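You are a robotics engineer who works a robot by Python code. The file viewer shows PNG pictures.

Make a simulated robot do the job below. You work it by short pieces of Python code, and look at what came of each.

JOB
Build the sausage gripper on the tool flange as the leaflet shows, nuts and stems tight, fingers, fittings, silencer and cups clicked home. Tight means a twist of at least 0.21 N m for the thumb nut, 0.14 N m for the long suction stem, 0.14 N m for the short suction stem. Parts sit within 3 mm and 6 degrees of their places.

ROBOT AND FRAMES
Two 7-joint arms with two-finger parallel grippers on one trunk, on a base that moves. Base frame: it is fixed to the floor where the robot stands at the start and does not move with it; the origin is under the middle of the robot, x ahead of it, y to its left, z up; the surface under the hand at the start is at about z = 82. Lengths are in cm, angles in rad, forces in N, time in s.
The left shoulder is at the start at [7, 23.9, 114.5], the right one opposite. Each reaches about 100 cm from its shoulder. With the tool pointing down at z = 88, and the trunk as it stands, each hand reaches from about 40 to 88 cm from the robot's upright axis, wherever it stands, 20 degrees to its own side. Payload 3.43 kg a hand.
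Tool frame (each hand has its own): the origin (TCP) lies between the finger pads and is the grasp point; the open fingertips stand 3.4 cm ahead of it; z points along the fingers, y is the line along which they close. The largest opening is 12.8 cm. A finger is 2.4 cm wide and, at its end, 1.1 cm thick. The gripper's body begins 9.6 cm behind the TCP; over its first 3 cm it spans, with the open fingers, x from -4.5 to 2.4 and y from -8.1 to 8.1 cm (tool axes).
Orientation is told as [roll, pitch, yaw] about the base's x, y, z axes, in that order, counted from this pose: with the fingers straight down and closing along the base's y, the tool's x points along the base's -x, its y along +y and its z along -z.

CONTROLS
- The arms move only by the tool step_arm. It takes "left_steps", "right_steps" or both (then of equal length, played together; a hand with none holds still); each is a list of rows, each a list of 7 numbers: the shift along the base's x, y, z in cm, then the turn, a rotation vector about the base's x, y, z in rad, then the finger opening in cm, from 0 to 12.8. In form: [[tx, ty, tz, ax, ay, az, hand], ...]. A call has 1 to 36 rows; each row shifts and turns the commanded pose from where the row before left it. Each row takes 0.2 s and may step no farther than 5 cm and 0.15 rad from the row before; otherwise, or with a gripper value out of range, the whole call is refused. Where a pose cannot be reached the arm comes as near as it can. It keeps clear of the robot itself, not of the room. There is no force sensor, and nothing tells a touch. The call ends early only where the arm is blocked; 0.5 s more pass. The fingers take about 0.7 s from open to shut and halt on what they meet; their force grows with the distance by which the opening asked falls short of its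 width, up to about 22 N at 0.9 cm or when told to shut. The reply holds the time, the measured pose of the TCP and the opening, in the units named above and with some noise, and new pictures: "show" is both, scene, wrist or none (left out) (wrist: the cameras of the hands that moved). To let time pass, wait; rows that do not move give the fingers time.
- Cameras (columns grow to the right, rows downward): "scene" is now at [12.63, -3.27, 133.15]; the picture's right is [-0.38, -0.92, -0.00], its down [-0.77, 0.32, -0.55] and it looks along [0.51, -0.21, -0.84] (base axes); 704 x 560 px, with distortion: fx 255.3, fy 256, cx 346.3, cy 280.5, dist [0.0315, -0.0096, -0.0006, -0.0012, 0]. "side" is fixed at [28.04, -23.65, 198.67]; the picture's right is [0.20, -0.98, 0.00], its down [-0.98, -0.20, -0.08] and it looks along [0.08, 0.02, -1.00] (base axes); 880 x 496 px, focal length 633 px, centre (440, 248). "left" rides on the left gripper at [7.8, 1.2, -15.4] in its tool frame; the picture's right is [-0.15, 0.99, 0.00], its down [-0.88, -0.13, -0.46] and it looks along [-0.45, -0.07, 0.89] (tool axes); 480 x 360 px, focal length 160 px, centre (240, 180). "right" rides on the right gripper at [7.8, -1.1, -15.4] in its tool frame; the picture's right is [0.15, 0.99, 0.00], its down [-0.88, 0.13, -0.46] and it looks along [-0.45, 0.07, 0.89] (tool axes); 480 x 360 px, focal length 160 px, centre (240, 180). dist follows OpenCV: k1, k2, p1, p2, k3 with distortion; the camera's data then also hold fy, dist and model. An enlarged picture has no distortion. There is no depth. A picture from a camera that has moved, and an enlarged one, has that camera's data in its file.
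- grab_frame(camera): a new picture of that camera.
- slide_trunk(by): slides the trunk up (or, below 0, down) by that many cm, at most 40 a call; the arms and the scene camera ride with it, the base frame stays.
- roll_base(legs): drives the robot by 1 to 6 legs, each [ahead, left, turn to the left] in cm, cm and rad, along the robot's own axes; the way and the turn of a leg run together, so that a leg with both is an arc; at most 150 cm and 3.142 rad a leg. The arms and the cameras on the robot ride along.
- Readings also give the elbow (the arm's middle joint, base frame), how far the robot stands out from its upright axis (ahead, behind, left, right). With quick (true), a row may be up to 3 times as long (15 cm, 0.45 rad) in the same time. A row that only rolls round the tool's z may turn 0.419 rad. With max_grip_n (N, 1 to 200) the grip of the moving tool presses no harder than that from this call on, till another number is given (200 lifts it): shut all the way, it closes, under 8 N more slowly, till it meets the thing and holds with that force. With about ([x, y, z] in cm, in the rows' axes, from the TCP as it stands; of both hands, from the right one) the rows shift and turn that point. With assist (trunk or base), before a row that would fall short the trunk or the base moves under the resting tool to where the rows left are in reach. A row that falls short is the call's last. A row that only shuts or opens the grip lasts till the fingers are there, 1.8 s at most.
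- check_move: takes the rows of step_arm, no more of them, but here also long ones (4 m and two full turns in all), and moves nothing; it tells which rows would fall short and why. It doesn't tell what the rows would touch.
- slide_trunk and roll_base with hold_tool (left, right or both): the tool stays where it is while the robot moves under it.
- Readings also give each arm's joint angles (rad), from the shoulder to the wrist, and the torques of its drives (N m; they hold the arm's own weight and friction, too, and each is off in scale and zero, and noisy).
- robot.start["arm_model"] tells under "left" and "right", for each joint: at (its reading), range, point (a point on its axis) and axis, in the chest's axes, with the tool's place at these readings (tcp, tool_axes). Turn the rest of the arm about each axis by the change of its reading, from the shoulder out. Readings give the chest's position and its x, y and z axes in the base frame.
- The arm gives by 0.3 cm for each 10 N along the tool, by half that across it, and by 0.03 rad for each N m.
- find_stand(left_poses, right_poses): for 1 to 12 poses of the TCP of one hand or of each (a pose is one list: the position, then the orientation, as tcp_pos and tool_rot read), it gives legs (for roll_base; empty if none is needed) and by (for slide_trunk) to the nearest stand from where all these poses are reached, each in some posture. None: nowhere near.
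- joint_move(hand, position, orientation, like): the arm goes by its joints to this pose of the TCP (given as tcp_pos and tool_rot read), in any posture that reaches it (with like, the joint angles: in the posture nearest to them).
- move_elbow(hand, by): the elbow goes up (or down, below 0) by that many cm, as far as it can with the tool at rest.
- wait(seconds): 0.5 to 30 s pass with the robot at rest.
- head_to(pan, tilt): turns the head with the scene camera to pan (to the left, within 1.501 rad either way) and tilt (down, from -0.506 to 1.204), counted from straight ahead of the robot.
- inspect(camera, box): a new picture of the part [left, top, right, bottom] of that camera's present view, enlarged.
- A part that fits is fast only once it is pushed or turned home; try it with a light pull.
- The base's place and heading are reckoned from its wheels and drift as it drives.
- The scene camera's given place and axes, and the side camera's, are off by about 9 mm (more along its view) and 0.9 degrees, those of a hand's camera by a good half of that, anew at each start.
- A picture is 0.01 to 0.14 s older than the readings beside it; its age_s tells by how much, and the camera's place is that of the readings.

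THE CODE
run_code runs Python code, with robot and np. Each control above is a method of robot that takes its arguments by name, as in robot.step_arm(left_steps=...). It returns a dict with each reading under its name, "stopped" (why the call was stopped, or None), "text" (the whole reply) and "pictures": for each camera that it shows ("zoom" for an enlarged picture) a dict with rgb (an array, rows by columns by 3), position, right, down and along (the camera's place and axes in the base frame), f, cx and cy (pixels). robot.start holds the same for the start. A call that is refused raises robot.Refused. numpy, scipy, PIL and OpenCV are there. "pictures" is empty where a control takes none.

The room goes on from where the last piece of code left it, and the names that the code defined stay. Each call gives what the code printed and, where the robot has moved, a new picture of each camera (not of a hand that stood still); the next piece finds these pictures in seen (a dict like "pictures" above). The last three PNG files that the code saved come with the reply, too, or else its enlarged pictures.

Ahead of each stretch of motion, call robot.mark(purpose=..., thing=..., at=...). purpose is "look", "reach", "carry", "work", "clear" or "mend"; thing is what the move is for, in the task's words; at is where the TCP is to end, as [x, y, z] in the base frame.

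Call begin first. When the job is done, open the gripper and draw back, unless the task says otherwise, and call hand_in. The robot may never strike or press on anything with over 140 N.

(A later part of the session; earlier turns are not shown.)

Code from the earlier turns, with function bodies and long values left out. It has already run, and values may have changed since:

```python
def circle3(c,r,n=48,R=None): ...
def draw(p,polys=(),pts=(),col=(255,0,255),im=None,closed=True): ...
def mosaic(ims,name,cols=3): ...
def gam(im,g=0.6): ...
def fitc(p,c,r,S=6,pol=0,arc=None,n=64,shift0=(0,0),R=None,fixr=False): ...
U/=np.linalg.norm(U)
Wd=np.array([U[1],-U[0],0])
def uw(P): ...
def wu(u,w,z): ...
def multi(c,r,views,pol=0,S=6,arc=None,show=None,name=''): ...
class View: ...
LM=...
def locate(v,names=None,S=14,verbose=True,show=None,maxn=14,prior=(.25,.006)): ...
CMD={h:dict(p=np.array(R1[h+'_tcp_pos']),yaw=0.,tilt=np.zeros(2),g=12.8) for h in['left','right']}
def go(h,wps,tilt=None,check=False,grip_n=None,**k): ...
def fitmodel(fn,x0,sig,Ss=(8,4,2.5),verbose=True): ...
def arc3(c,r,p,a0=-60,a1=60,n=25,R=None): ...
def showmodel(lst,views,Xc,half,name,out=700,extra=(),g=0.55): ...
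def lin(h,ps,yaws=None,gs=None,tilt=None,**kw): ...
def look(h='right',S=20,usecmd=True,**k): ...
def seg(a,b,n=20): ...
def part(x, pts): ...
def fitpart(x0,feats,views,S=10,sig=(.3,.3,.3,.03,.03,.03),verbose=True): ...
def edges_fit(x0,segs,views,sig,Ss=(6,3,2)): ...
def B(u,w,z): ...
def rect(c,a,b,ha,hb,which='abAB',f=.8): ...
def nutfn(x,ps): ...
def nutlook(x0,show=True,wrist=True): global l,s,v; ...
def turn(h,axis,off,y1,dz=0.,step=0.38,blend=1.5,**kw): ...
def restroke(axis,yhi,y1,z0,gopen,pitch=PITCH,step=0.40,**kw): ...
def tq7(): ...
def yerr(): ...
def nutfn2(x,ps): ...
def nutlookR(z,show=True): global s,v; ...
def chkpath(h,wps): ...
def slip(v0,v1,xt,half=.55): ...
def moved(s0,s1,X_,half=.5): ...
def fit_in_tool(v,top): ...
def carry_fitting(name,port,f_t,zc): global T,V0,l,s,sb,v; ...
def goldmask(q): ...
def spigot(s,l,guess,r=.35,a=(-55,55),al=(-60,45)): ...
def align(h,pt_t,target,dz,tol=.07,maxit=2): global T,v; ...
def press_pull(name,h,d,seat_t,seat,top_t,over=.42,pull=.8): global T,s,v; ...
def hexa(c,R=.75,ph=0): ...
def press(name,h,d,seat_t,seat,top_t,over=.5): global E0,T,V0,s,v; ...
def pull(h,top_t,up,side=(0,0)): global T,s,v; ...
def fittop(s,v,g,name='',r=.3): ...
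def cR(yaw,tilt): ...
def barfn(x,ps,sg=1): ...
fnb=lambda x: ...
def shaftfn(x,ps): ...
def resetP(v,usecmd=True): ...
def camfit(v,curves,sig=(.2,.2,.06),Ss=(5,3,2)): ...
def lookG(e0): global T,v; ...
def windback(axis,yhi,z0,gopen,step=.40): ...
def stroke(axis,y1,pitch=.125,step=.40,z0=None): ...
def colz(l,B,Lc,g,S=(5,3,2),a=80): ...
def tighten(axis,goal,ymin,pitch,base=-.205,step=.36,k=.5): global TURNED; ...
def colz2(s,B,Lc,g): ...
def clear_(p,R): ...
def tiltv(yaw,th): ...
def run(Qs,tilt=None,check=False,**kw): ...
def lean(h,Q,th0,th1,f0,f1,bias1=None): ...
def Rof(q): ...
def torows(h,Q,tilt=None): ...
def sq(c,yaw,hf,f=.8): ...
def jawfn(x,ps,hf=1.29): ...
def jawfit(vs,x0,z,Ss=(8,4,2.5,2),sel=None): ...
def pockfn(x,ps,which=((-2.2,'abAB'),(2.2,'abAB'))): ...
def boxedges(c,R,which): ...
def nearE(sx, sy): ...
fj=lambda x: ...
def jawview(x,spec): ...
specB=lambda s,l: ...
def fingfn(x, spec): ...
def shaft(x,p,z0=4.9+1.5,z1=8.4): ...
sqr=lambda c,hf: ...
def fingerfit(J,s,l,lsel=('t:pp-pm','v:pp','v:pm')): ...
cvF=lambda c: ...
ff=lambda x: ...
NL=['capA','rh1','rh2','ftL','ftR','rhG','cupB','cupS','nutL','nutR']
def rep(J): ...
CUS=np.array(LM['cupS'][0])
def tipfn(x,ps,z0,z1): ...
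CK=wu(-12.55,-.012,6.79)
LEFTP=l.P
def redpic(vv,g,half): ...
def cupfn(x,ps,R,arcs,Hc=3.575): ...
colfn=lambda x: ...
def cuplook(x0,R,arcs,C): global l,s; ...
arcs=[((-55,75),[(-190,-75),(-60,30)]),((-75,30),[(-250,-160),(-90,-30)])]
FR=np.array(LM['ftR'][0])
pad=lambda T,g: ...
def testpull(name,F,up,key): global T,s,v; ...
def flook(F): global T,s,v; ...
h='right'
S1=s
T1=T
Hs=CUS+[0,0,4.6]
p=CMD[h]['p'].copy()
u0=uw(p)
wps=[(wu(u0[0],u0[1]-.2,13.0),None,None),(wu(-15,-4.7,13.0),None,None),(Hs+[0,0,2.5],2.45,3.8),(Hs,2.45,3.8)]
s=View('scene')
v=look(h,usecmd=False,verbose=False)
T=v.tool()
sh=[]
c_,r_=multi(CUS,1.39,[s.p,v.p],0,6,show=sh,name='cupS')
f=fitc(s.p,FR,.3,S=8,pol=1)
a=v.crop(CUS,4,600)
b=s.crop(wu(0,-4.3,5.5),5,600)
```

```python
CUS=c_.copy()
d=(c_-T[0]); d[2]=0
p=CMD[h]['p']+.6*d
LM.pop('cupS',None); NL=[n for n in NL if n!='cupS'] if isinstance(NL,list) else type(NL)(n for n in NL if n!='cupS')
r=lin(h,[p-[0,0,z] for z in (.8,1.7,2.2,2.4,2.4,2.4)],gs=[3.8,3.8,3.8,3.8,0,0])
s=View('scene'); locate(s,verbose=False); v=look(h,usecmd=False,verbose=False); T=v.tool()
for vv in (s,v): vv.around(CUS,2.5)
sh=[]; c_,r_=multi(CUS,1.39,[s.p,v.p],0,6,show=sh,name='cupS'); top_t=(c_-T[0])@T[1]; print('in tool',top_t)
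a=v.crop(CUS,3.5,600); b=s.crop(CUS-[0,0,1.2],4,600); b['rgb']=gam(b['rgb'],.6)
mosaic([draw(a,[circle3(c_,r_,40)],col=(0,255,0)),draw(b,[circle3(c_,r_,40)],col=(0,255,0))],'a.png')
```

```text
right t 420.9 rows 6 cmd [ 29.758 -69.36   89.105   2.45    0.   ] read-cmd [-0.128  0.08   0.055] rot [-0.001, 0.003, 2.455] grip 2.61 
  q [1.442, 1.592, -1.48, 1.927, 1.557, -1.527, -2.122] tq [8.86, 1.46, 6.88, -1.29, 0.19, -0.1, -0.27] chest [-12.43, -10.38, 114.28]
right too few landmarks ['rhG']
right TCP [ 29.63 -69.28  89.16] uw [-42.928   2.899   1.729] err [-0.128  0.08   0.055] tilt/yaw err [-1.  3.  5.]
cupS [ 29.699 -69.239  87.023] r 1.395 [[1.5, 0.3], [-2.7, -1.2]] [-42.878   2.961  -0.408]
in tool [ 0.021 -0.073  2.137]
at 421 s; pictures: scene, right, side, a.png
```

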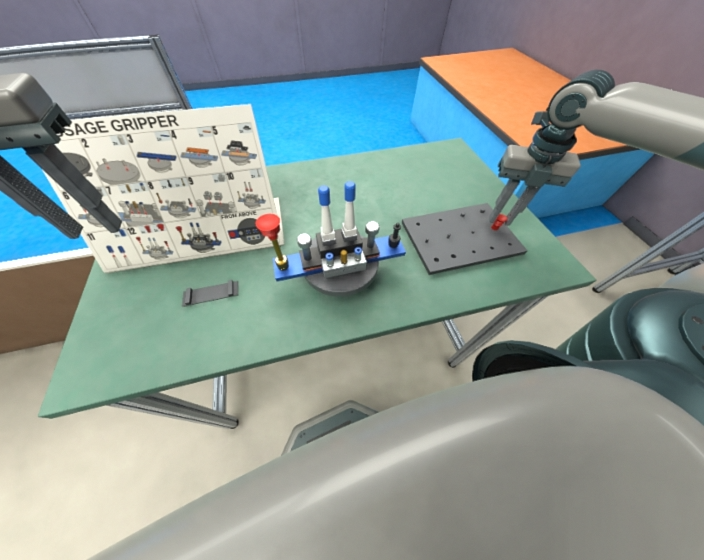

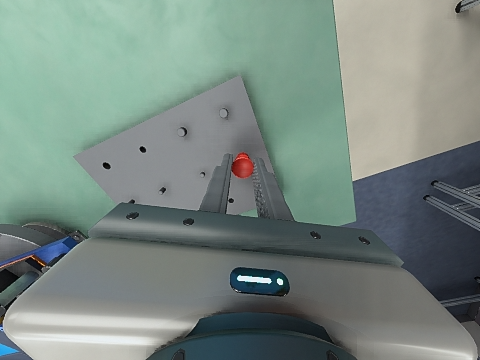

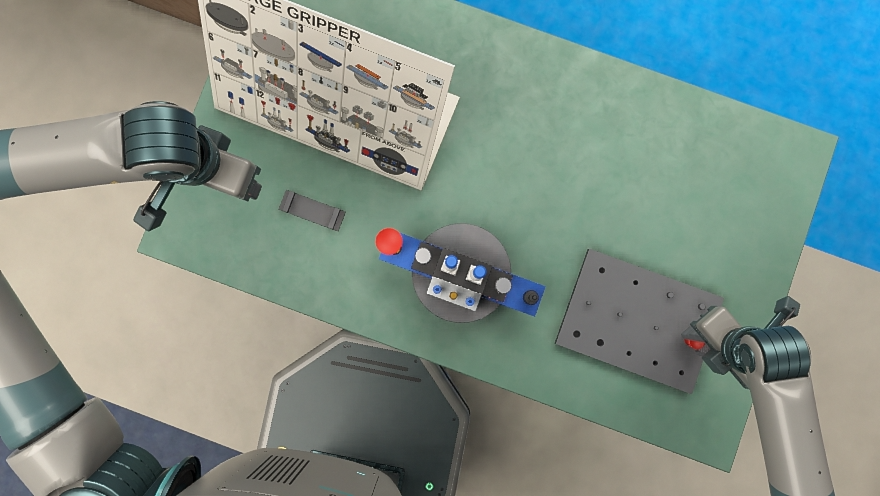

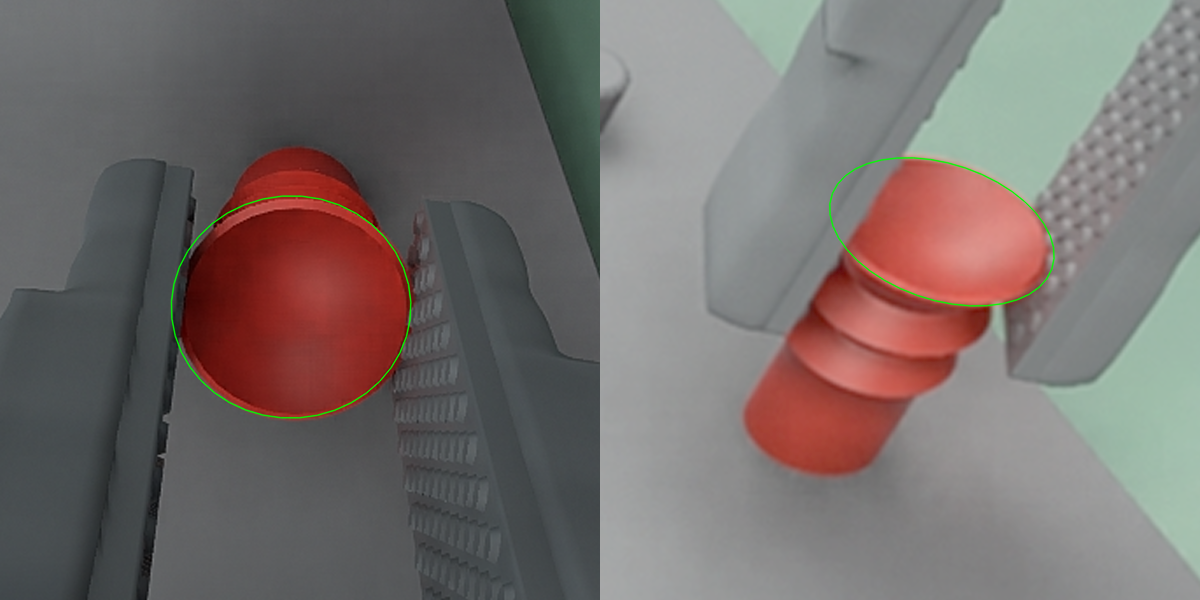

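```python
top_t=np.array([.02,-.03,2.13])
p=CMD[h]['p'].copy(); Hc=CK+[0,0,1.3+3.575+2.13]
robot.mark(purpose='carry',thing='small suction cup',at=[float(a) for a in CK+[0,0,3.575+2.13]])
r=lin(h,[p+[0,0,z] for z in (.4,1.2,2.6)])
uH=uw(Hc)
r=go(h,[(p+[0,0,6],None,None),(wu(uH[0]-6,.6,uH[2]+1.3),None,None),(Hc+[0,0,1.0],None,None),(Hc,None,None)],rb=[3,4,1.0])
s=View('scene'); locate(s,verbose=False); v=look(h,usecmd=False,verbose=False); T=v.tool()
g=T[0]+T[1]@top_t
for vv in (s,v): vv.around(g-[0,0,1.8],3.6)
c_,r_=multi(g,1.39,[s.p,v.p],0,6,name='cupS'); print('in tool',(c_-T[0])@T[1], 'off',uw(c_)-uw(CK))
l=View('left'); l.P=LEFTP; locate(l,names=NL,verbose=False)
pp=[]
for vv in (s,v,l):
    a=vv.crop(g-[0,0,3],4,620); a['rgb']=gam(a['rgb'],.6); pp.append(draw(a,[circle3(c_,r_,40),circle3(c_-[0,0,3.575],.9,40),circle3(CK,.8,40)],col=(0,255,0)))
mosaic(pp,'a.png')
```

```text
right t 422.0 rows 3 cmd [ 29.758 -69.36   91.705   2.45    0.   ] read-cmd [-0.128  0.04  -0.195] rot [-0.001, 0.003, 2.455] grip 2.61 
  q [1.464, 1.595, -1.44, 1.932, 1.58, -1.588, -2.122] tq [9.24, 1.17, 7.37, -1.62, 0.19, -0.25, -0.25] chest [-12.42, -10.38, 114.28]
right t 424.9 rows 12 cmd [ 31.549 -38.823 101.226   2.45    0.   ] read-cmd [-0.019  0.243  0.184] rot [-0.003, -0.003, 2.455] grip 2.61 
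  q [1.719, 1.03, -1.403, 2.285, 1.822, -1.738, -1.176] tq [16.25, -2.5, 5.75, -2.85, 0.0, -0.1, -0.25] chest [-12.33, -10.26, 114.4]
right TCP [ 31.54  -38.622 101.345] uw [-12.354  -0.052  13.914] err [-0.009  0.2    0.119] tilt/yaw err [-2.217 -2.464  5.788]
cupS [ 31.517 -38.55   99.062] r 1.391 [[0.9, 0.1], [-1.4, -0.1]] [-12.286  -0.087  11.631]
in tool [-0.058 -0.036  2.283] off [ 0.264 -0.075  4.841]
at 425 s; pictures: scene, right, side, a.png
```

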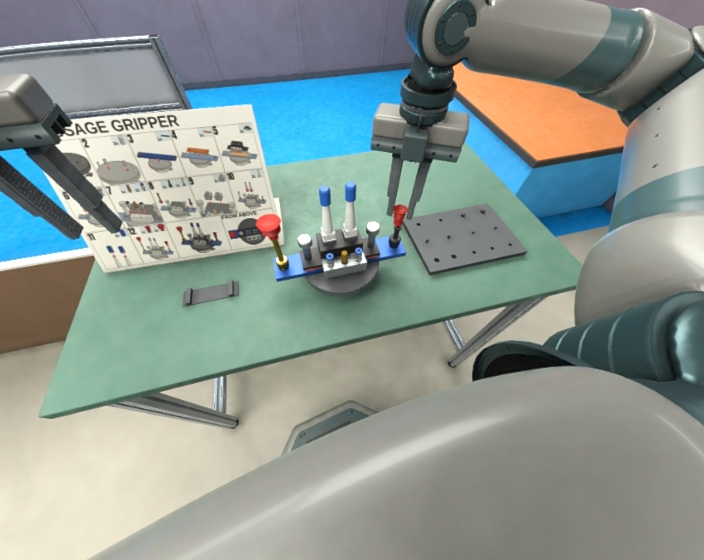

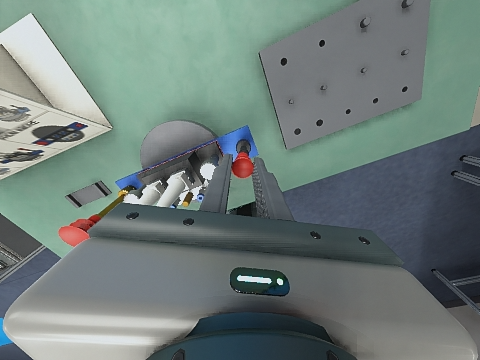

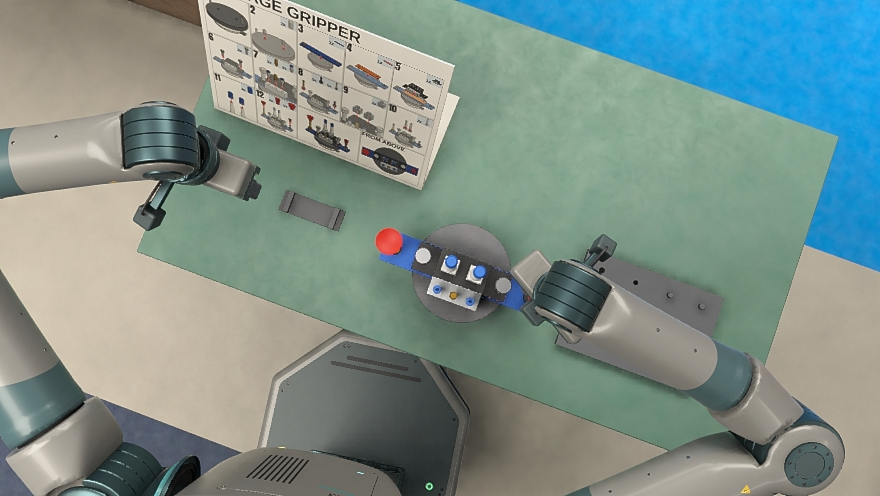

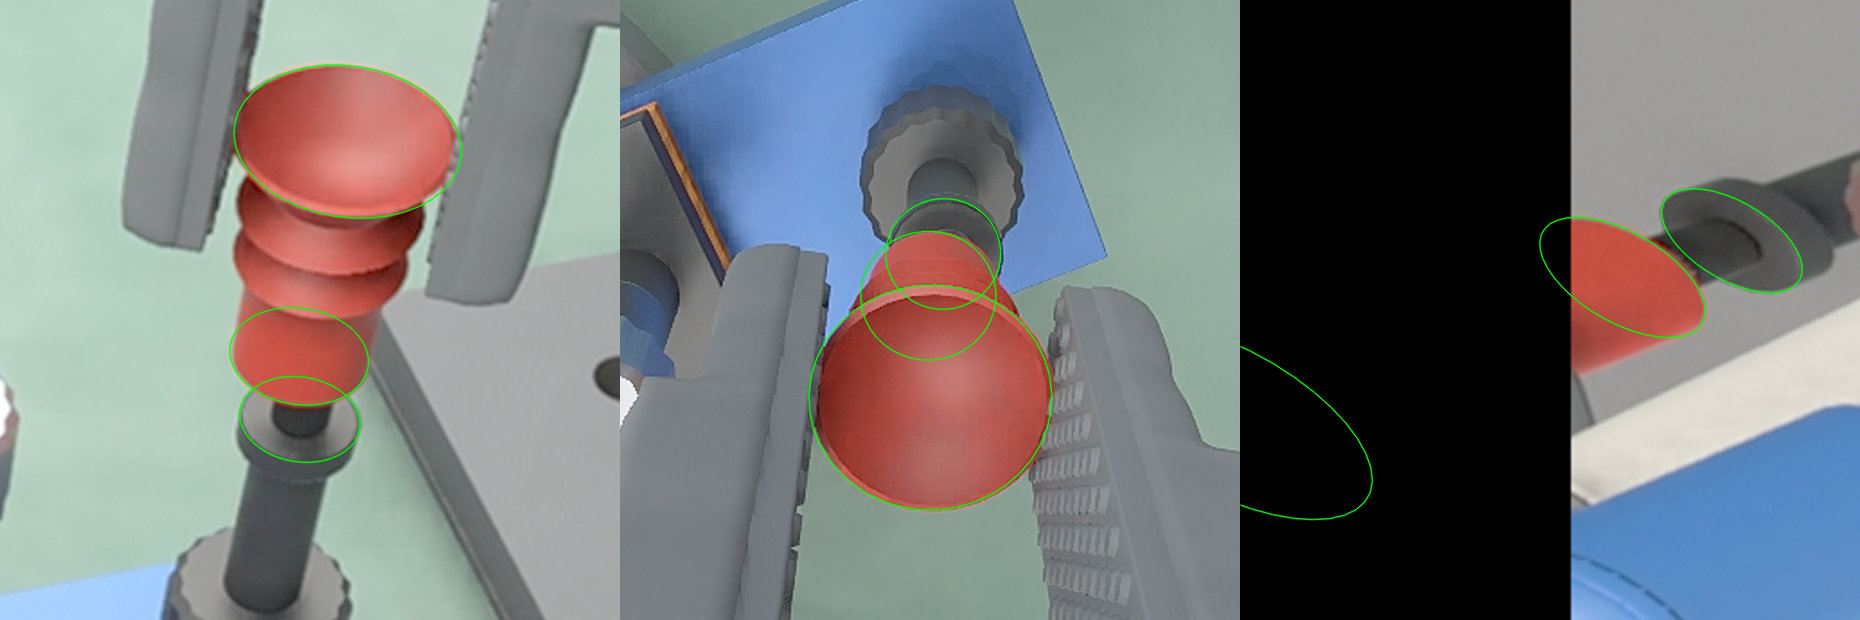

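```python
try: print(arcs)
except Exception as e: print(e)
Xc=CK+[0,0,1.0]
for vv in (s,v,l): vv.around(Xc,2.2)
pp=[]
b_=c_-[0,0,3.575]
for vv in (s,v,l):
    a=vv.crop(Xc,1.7,630); a['rgb']=gam(a['rgb'],.55); pp.append(draw(a,[circle3(b_,.9,40),circle3(CK,.8,40),circle3(CK,.4,40)],col=(0,255,0)))
mosaic(pp,'a.png')
```

```text
[((-55, 75), [(-190, -75), (-60, 30)]), ((-75, 30), [(-250, -160), (-90, -30)])]
at 425 s; pictures: a.png
```

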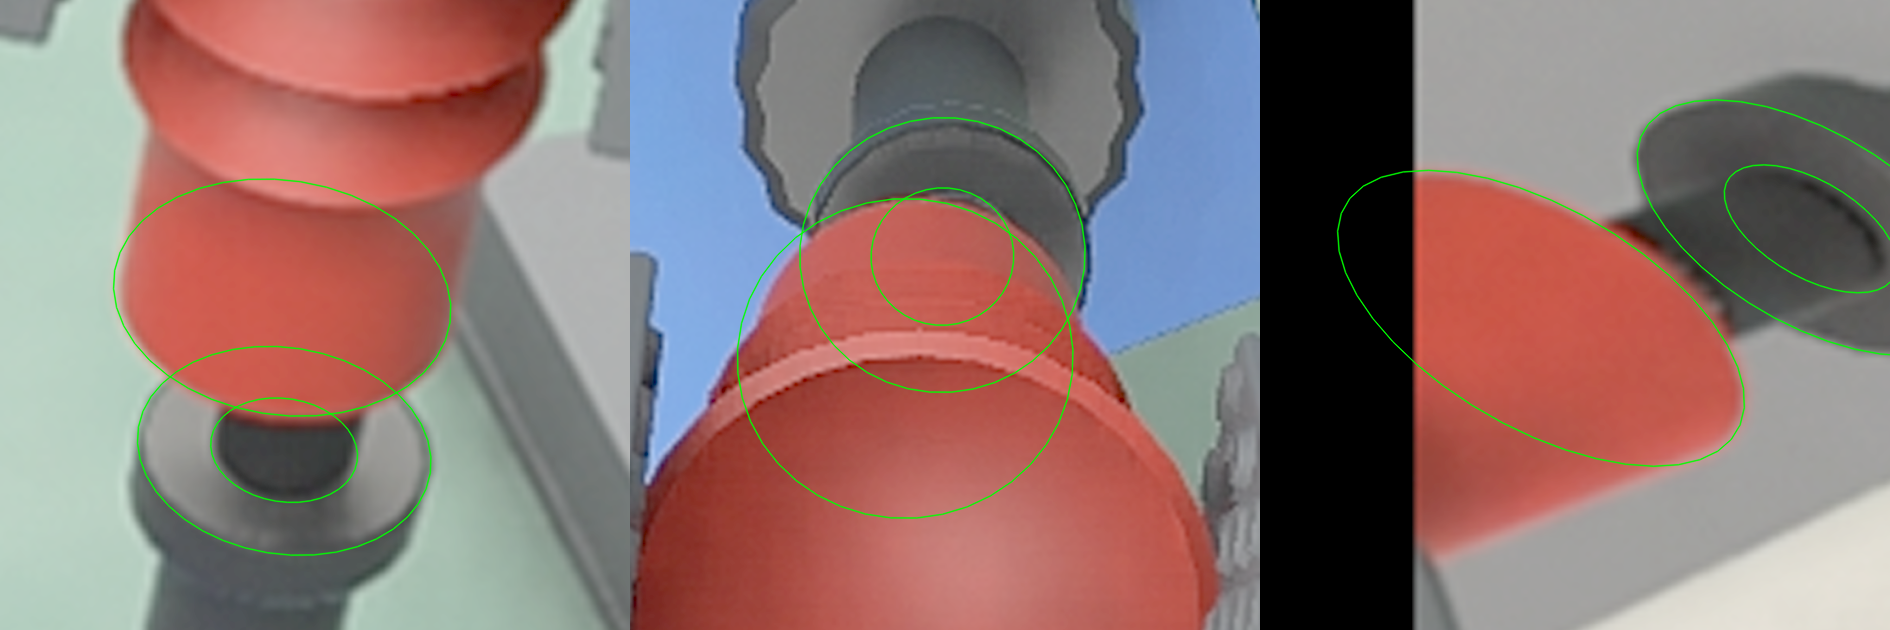

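```python
def basefn(x,lst): return [(vv.p,arc3(wu(*x[:3]),x[3],vv.p,*ab)) for vv,ab in lst]
LB=[(s,(-80,80)),(v,(-45,45)),(l,(-30,75))]
xb=fitmodel(lambda x:basefn(x,LB),np.r_[uw(b_),.9],[.2,.2,.2,.01],Ss=(7,4,3,2))
LC=[(s,(-110,-75)),(s,(75,110)),(s,(-60,60)),(v,(-80,80)),(l,(-150,-80)),(l,(80,130))]
xc=fitmodel(lambda x:basefn(x,LC),np.r_[uw(CK),.8],[.05,.05,.05,.02],Ss=(3,2,2))
print('base-collar',xb[:3]-uw(CK),xb[:3]-xc[:3], 'rim-base',uw(c_)-xb[:3])
pp=showmodel(basefn(xb,LB)+basefn(xc,LC),[s,v,l],Xc,1.7,'a.png',630)
```

```text
fit [-12.346  -0.082   7.959   0.844] +- [0.01  0.006 0.014 0.01 ] med res [0.37, 0.28, 0.41]
fit [-12.559  -0.008   6.798   0.795] +- [0.005 0.004 0.005 0.003] med res [0.39, 0.23, 0.39, 0.75, 0.31, 0.15]
base-collar [ 0.204 -0.07   1.169] [ 0.213 -0.074  1.161] rim-base [ 0.06  -0.005  3.672]
at 425 s; pictures: a.png
```

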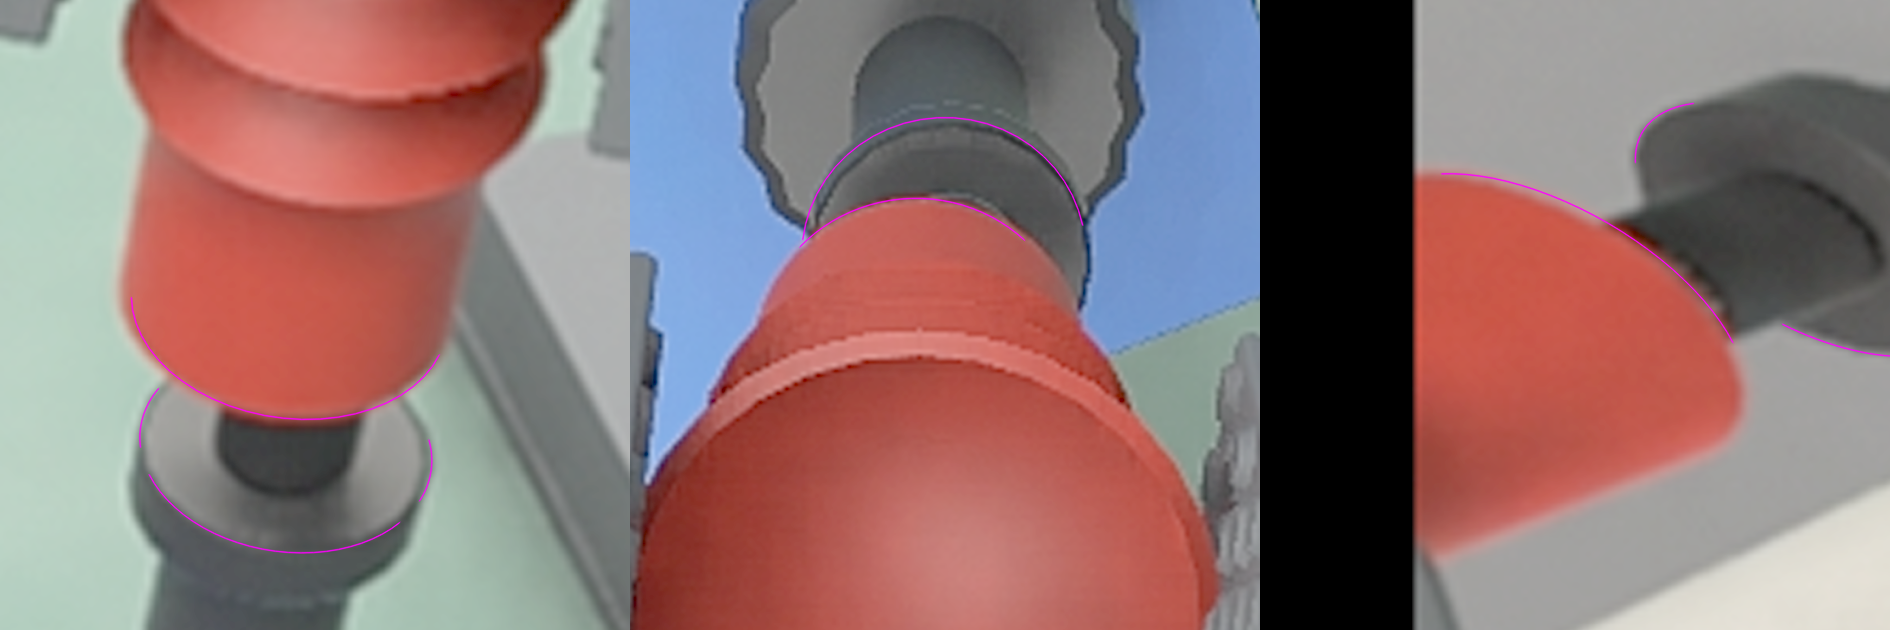

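```python
p=CMD[h]['p']+(-.16*U+.06*Wd)
r=lin(h,[p-[0,0,.05],p-[0,0,.2]])
def blook(x0):
    global s,v,l,T,xb
    s=View('scene'); locate(s,verbose=False); v=look(h,usecmd=False,verbose=False); T=v.tool()
    l=View('left'); l.P=LEFTP; locate(l,names=NL,verbose=False)
    Xc=wu(*x0[:3])
    for vv in (s,v,l): vv.around(Xc,2.2)
    LB=[(s,(-80,80)),(v,(-45,45)),(l,(-30,75))]
    xb=fitmodel(lambda x:basefn(x,LB),x0,[.2,.2,.2,.002],Ss=(7,4,3,2))
    print('base-collar',xb[:3]-uw(CK))
    showmodel(basefn(xb,LB),[s,v,l],Xc,1.7,'a.png',630,extra=[circle3(CK,.8,40)])
blook(np.r_[xb[:3]+[-.18,.06,-.2],.88])
```

```text
right t 425.6 rows 2 cmd [ 31.583 -38.99  101.026   2.45    0.   ] read-cmd [0.107 0.31  0.024] rot [-0.003, -0.003, 2.455] grip 2.61 
  q [1.714, 1.035, -1.405, 2.283, 1.817, -1.737, -1.182] tq [16.13, -2.41, 5.61, -3.25, 0.02, -0.11, -0.28] chest [-12.33, -10.26, 114.4]
right TCP [ 31.645 -38.715 101.092] uw [-12.429   0.065  13.661] err [0.062 0.275 0.066] tilt/yaw err [ 0.157 -3.489  4.559]
fit [-12.443   0.008   7.796   0.88 ] +- [0.005 0.004 0.005 0.002] med res [0.06, 0.05, 0.21]
base-collar [0.107 0.02  1.006]
at 426 s; pictures: scene, side, a.png
```

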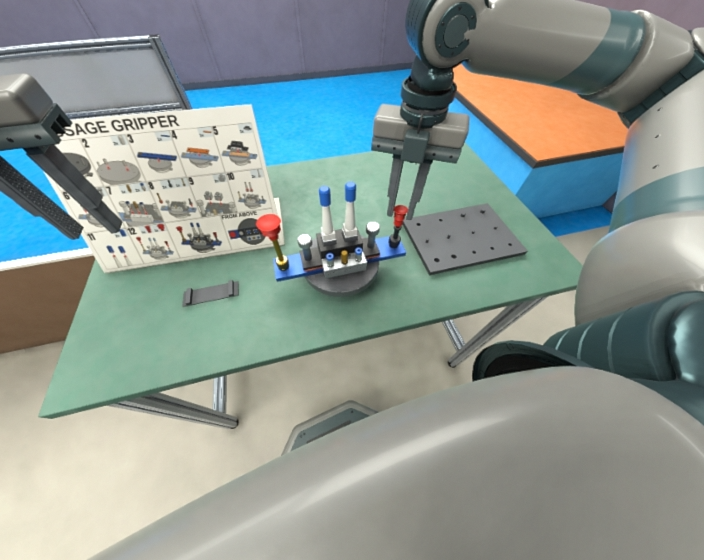

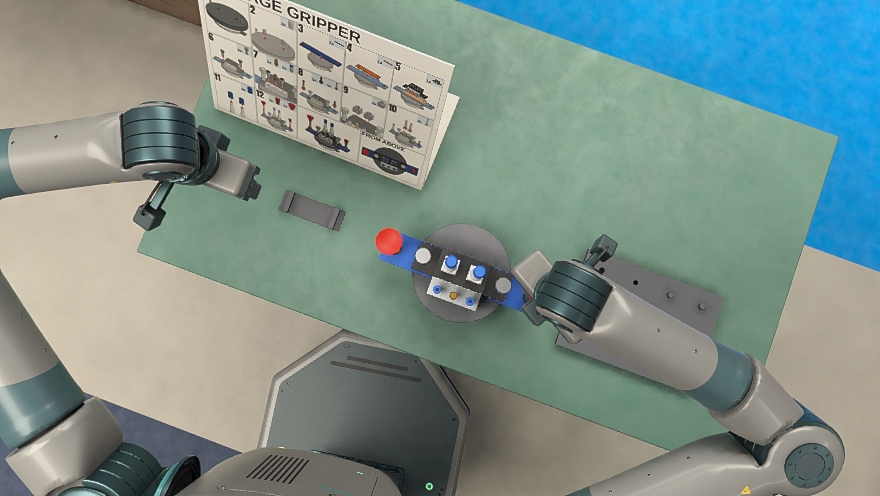

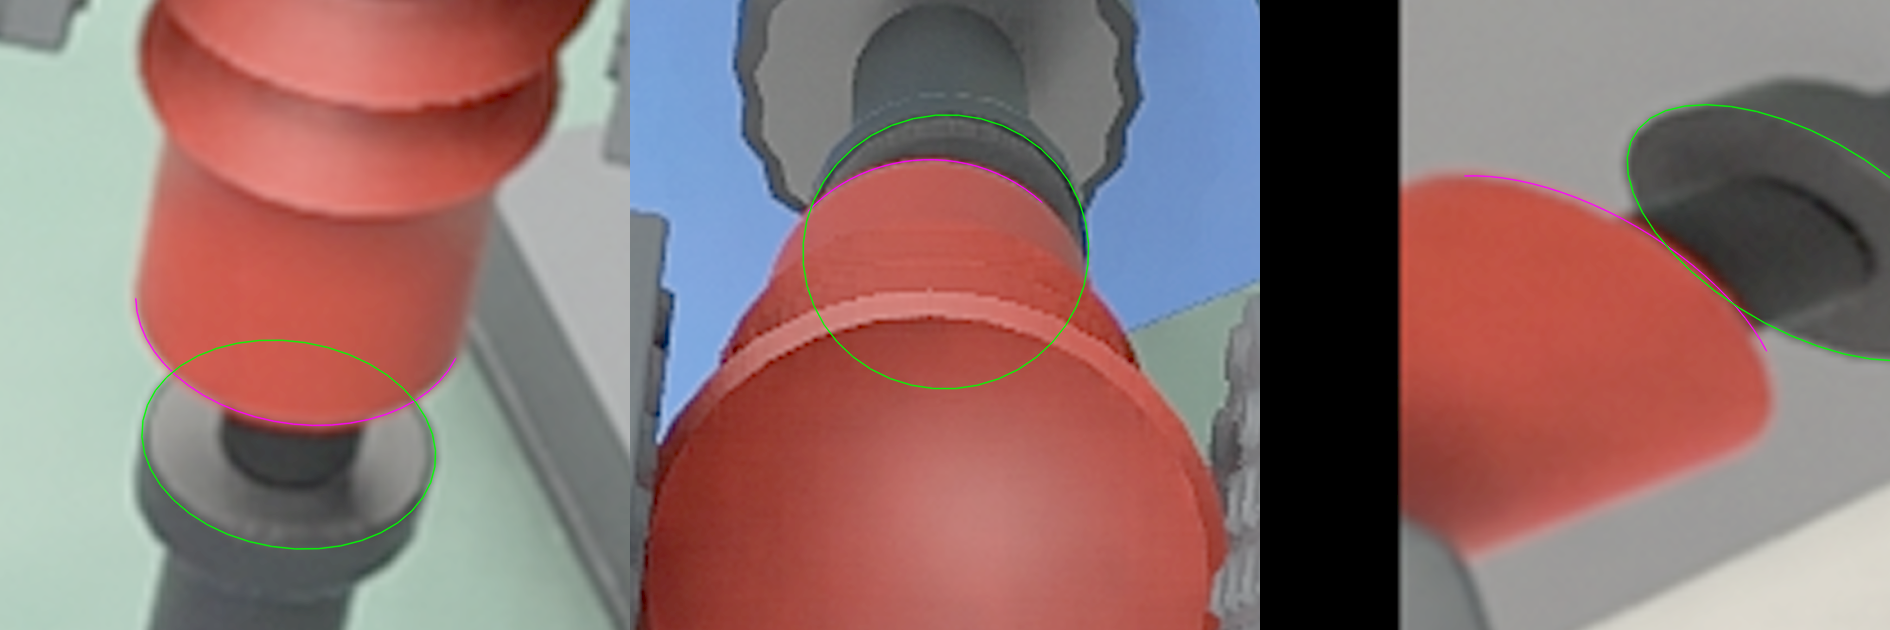

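```python
p=CMD[h]['p']+(-.1*U-.02*Wd)
r=lin(h,[p-[0,0,z] for z in (.04,.2,.42,.64)])
blook(np.r_[uw(CK)+[0,0,.37],.88])
```

```text
right t 427.3 rows 4 cmd [ 31.548 -39.086 100.386   2.45    0.   ] read-cmd [-0.038  0.206  0.034] rot [-0.004, -0.003, 2.455] grip 2.61 
  q [1.7, 1.044, -1.408, 2.29, 1.801, -1.726, -1.187] tq [15.36, -1.54, 5.27, -2.53, 0.05, -0.63, -0.27] chest [-12.33, -10.22, 114.4]
right TCP [ 31.555 -38.896 100.441] uw [-12.621   0.005  13.011] err [0.007 0.19  0.056] tilt/yaw err [-3.765 -2.335  5.412]
fit [-12.607  -0.034   7.132   0.879] +- [0.006 0.004 0.005 0.002] med res [0.11, 0.16, 0.08]
base-collar [-0.057 -0.022  0.342]
at 427 s; pictures: scene, right, side, a.png
```

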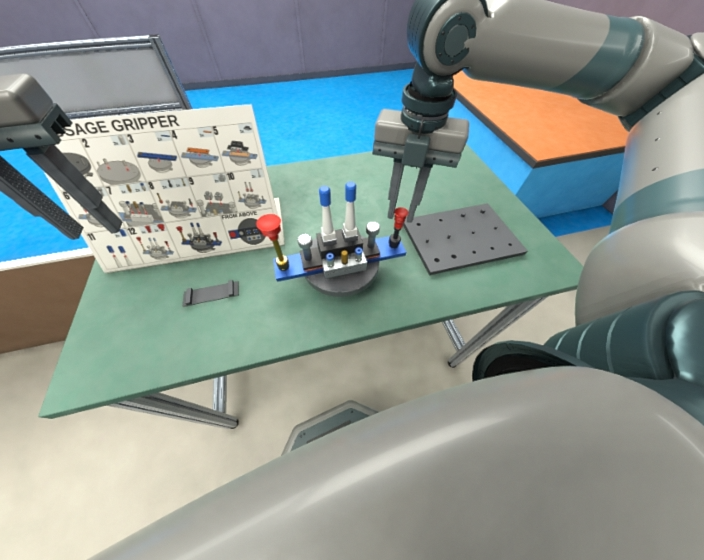

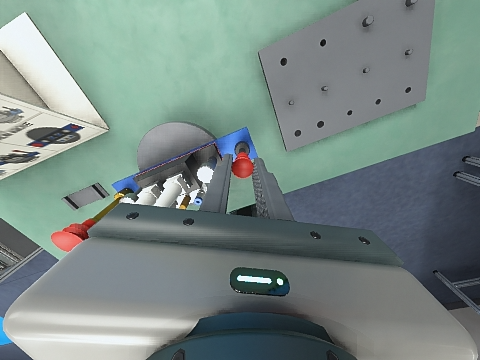

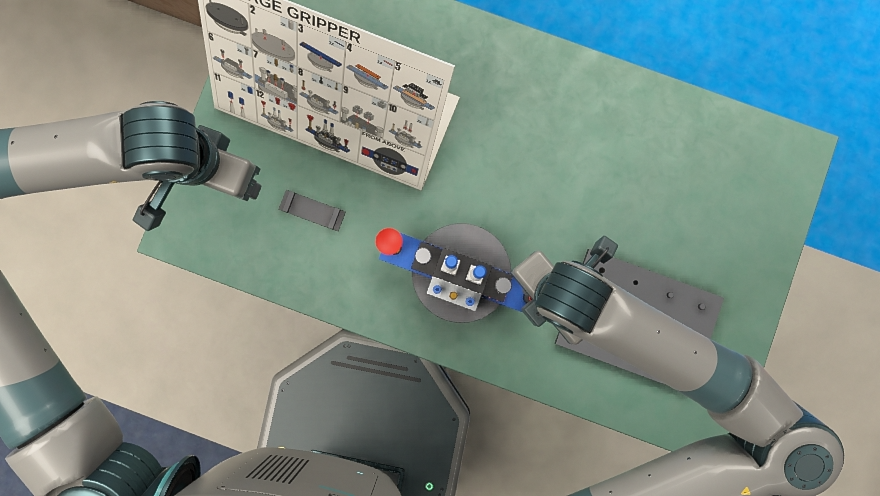

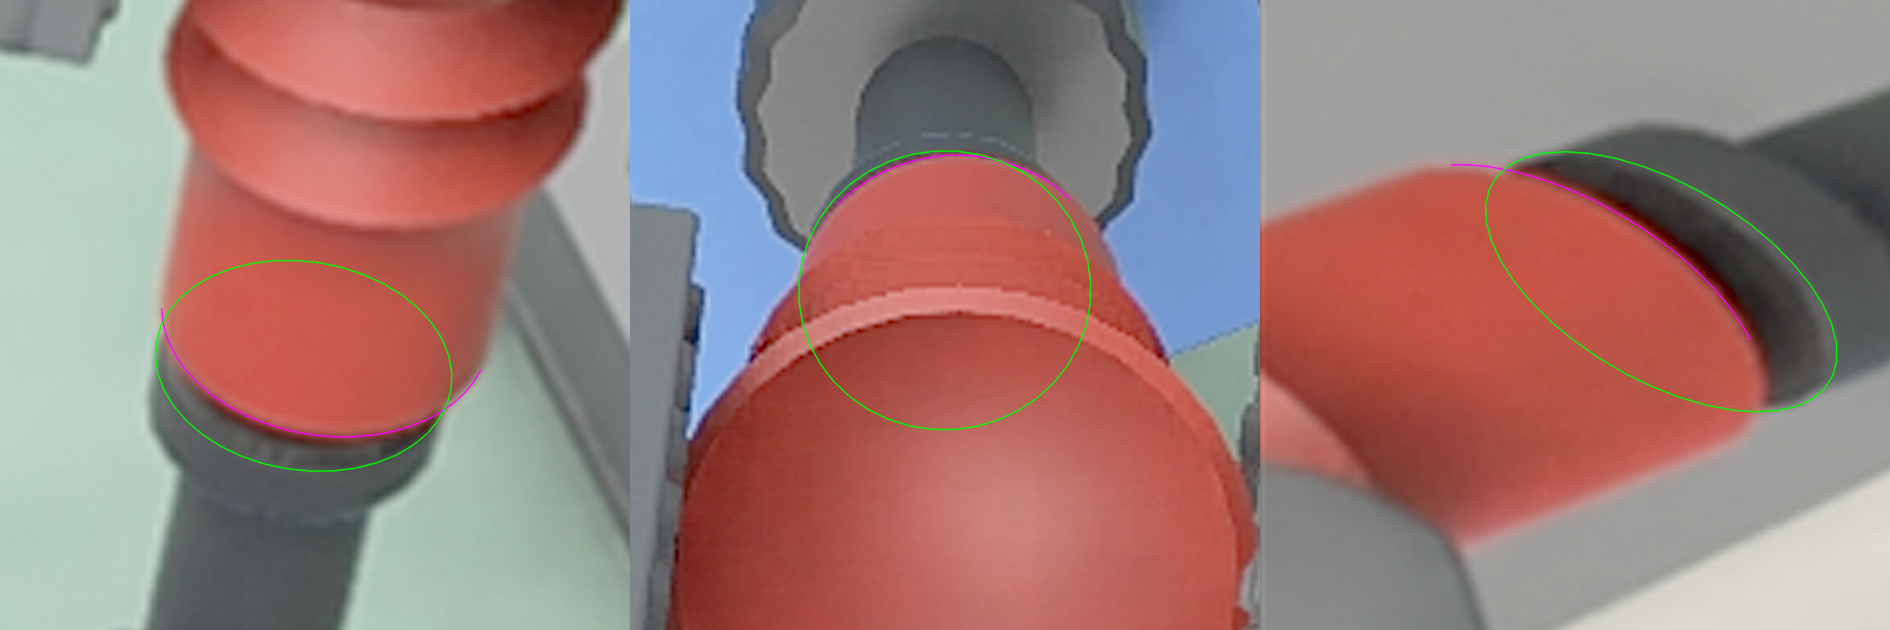

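```python
p=CMD[h]['p']+(.025*U+.01*Wd); E0=v.err[2]; V0=v
top_t=np.array([-.05,-.03,2.28])
robot.mark(purpose='work',thing='small suction cup',at=[float(p[0]),float(p[1]),100.1])
r=lin(h,[p-[0,0,z] for z in (.15,.45,.75,.96)])
blook(np.r_[uw(CK)+[0,0,.03],.88]); print('push',v.err[2]-E0,'slip',slip(V0,v,top_t+[1.39,0,0]))
```

```text
right t 428.4 rows 4 cmd [ 31.562 -39.063  99.426   2.45    0.   ] read-cmd [-0.122  0.213  0.714] rot [-0.013, -0.001, 2.456] grip 2.61 
  q [1.688, 1.052, -1.407, 2.295, 1.787, -1.716, -1.192] tq [9.22, -2.18, 0.11, -1.63, 0.08, -1.02, -0.24] chest [-12.43, -10.25, 114.45]
right TCP [ 31.525 -38.882 100.088] uw [-12.612  -0.027  12.657] err [-0.036  0.181  0.662] tilt/yaw err [-13.326   0.358   5.854]
fit [-12.556  -0.018   6.786   0.88 ] +- [0.005 0.004 0.005 0.002] med res [0.07, 0.11, 0.05]
base-collar [-0.006 -0.006 -0.004]
push 0.6065989241532179 slip (array([0., 0.]), 0.94683837890625)
at 428 s; pictures: scene, right, side, a.png
```

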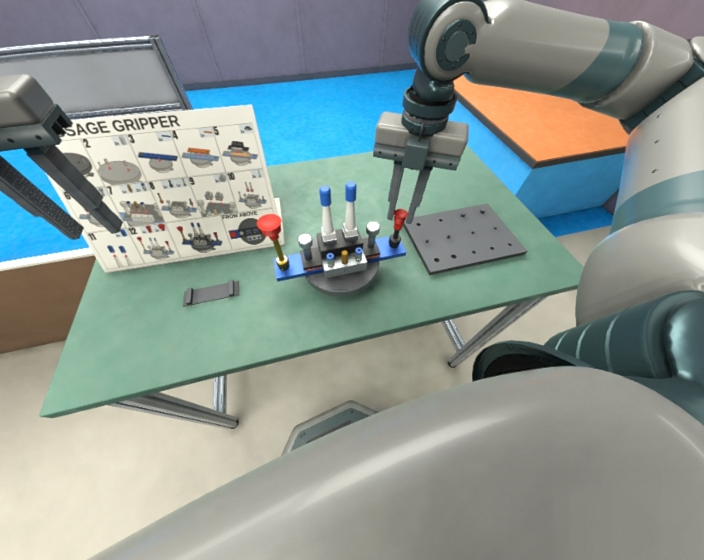

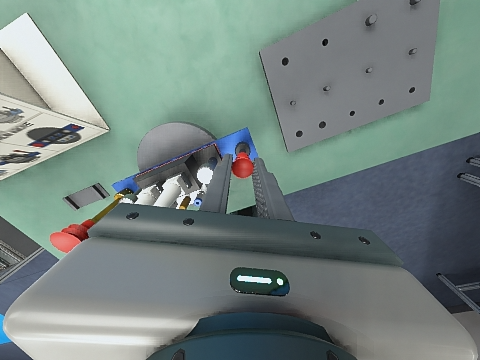

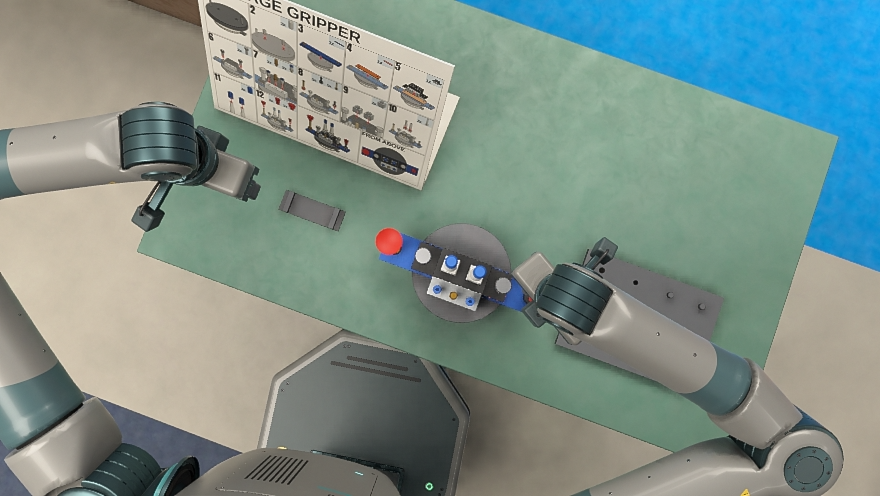

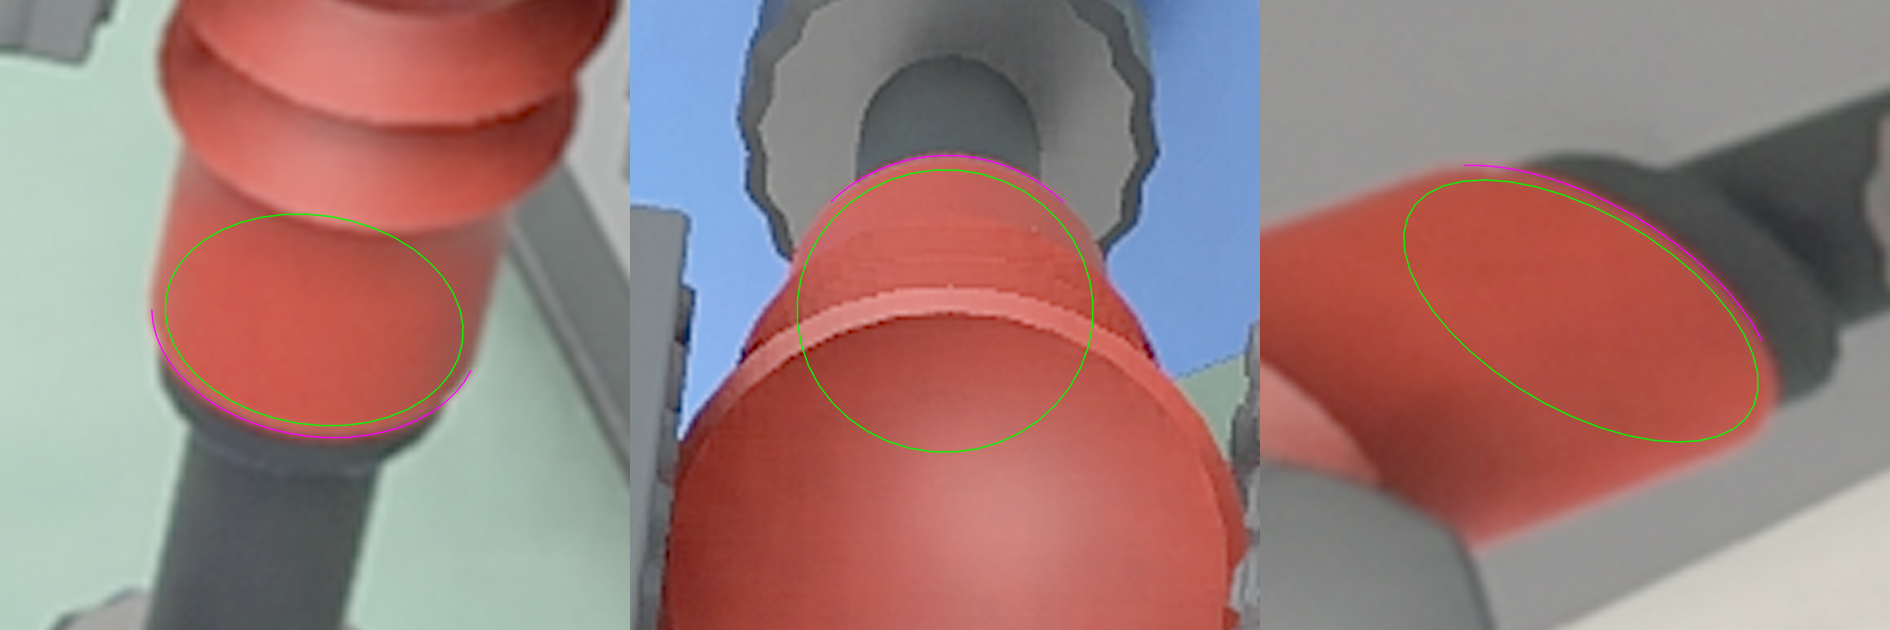

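```python
p=CMD[h]['p'].copy(); T1=T; V1=v
r=lin(h,[p+[0,0,z] for z in (.4,.75,.97)])
blook(np.r_[uw(CK)+[0,0,.03],.88]); print('TCP rose',T[0]-T1[0],'slip',slip(V1,v,top_t+[1.39,0,0]))
```

```text
right t 429.2 rows 3 cmd [ 31.562 -39.063 100.396   2.45    0.   ] read-cmd [-0.102  0.213 -0.246] rot [-0.011, -0.005, 2.457] grip 2.61 
  q [1.724, 1.051, -1.436, 2.292, 1.803, -1.705, -1.196] tq [17.17, -1.11, 5.38, -2.99, 0.09, -1.24, -0.24] chest [-12.22, -10.3, 114.05]
right TCP [ 31.606 -38.876 100.057] uw [-12.594   0.052  12.626] err [ 0.044  0.186 -0.339] tilt/yaw err [-8.714 -4.313  5.895]
fit [-12.557   0.015   6.797   0.896] +- [0.007 0.006 0.013 0.009] med res [0.25, 0.2, 0.26]
base-collar [-0.007  0.027  0.007]
TCP rose [ 0.081  0.006 -0.031] slip (array([-0.011,  0.   ]), 0.9940669536590576)
at 429 s; pictures: scene, side, a.png
```

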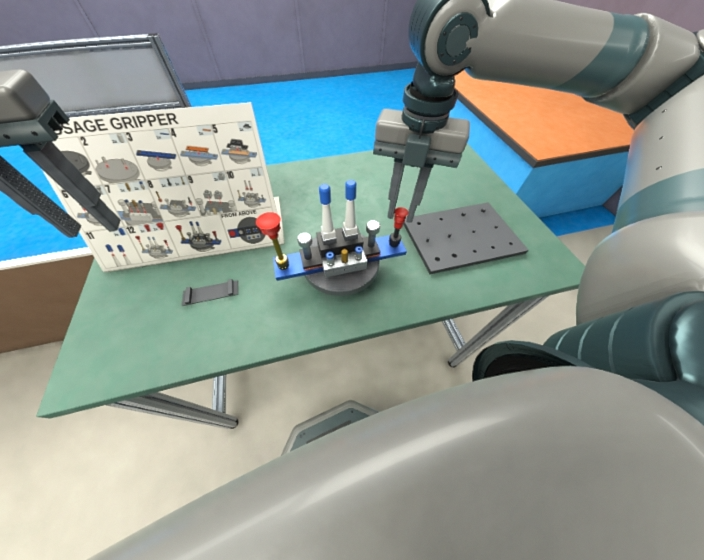

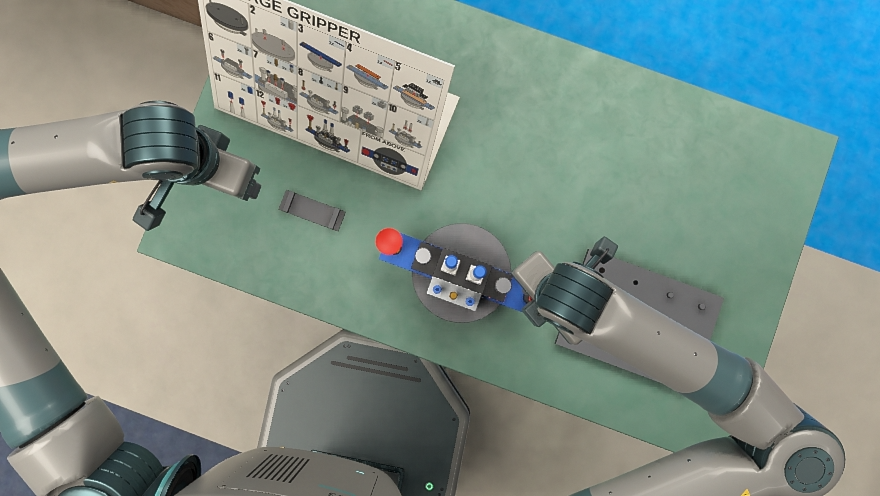

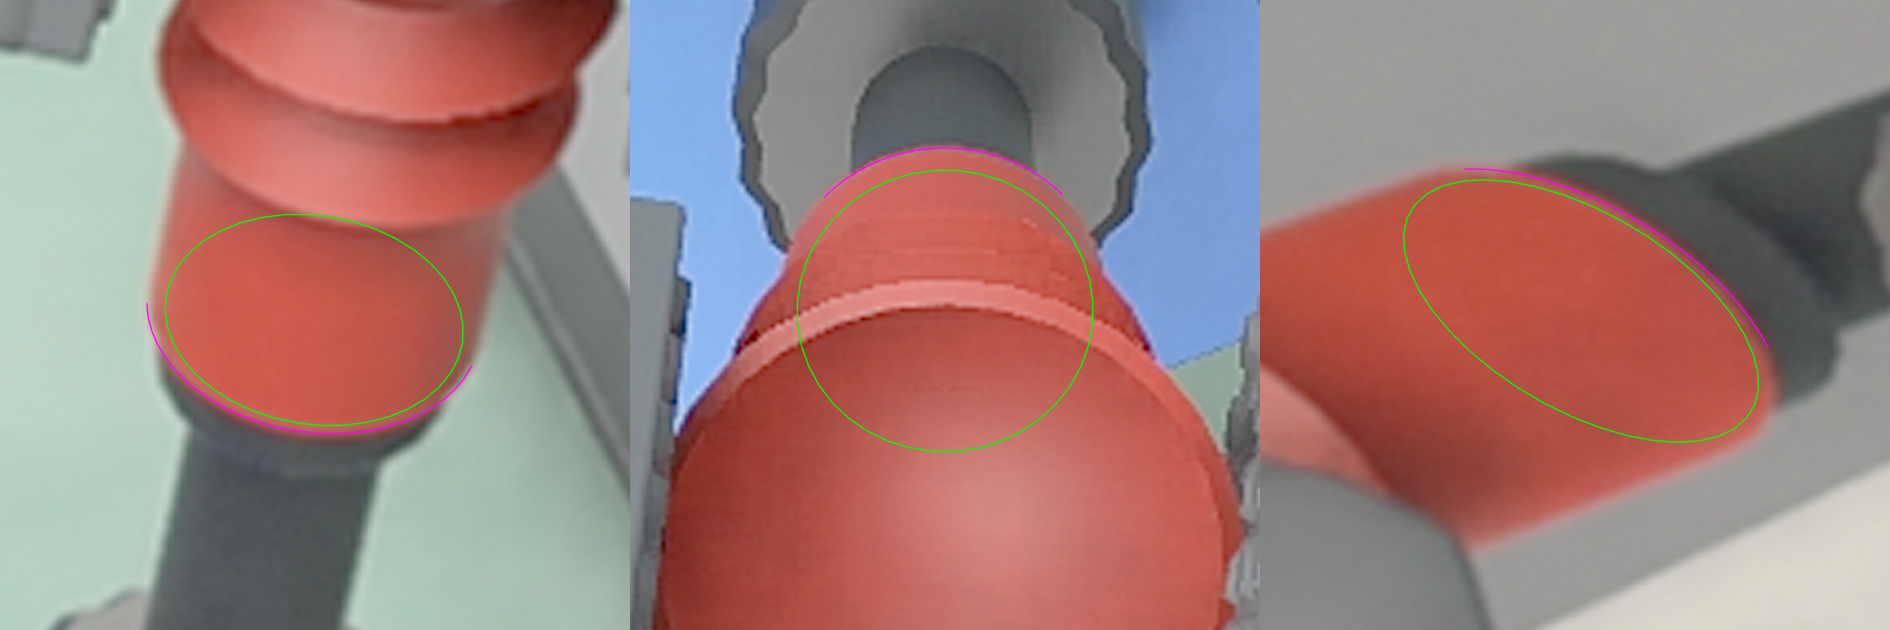

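```python
p=CMD[h]['p'].copy(); T1=T; V1=v
r=lin(h,[p+[0,0,.17]])
blook(np.r_[uw(CK)+[0,0,.03],.88]); print('TCP rose',T[0]-T1[0],'slip',slip(V1,v,top_t+[1.39,0,0]))
```

```text
right t 429.6 rows 1 cmd [ 31.562 -39.063 100.566   2.45    0.   ] read-cmd [-0.102  0.203 -0.416] rot [-0.011, -0.005, 2.457] grip 2.61 
  q [1.724, 1.052, -1.436, 2.293, 1.805, -1.705, -1.196] tq [18.66, -0.93, 6.94, -3.17, 0.29, -1.65, -0.18] chest [-12.19, -10.31, 114.07]
right TCP [ 31.549 -38.901 100.097] uw [-12.627  -0.     12.666] err [-0.013  0.162 -0.469] tilt/yaw err [-11.429  -3.626   7.699]
fit [-12.563  -0.012   6.791   0.88 ] +- [0.005 0.004 0.005 0.002] med res [0.1, 0.09, 0.08]
base-collar [-0.013 -0.     0.001]
TCP rose [-0.057 -0.025  0.039] slip (array([0., 0.]), 0.9982618093490601)
at 430 s; pictures: scene, side, a.png
```

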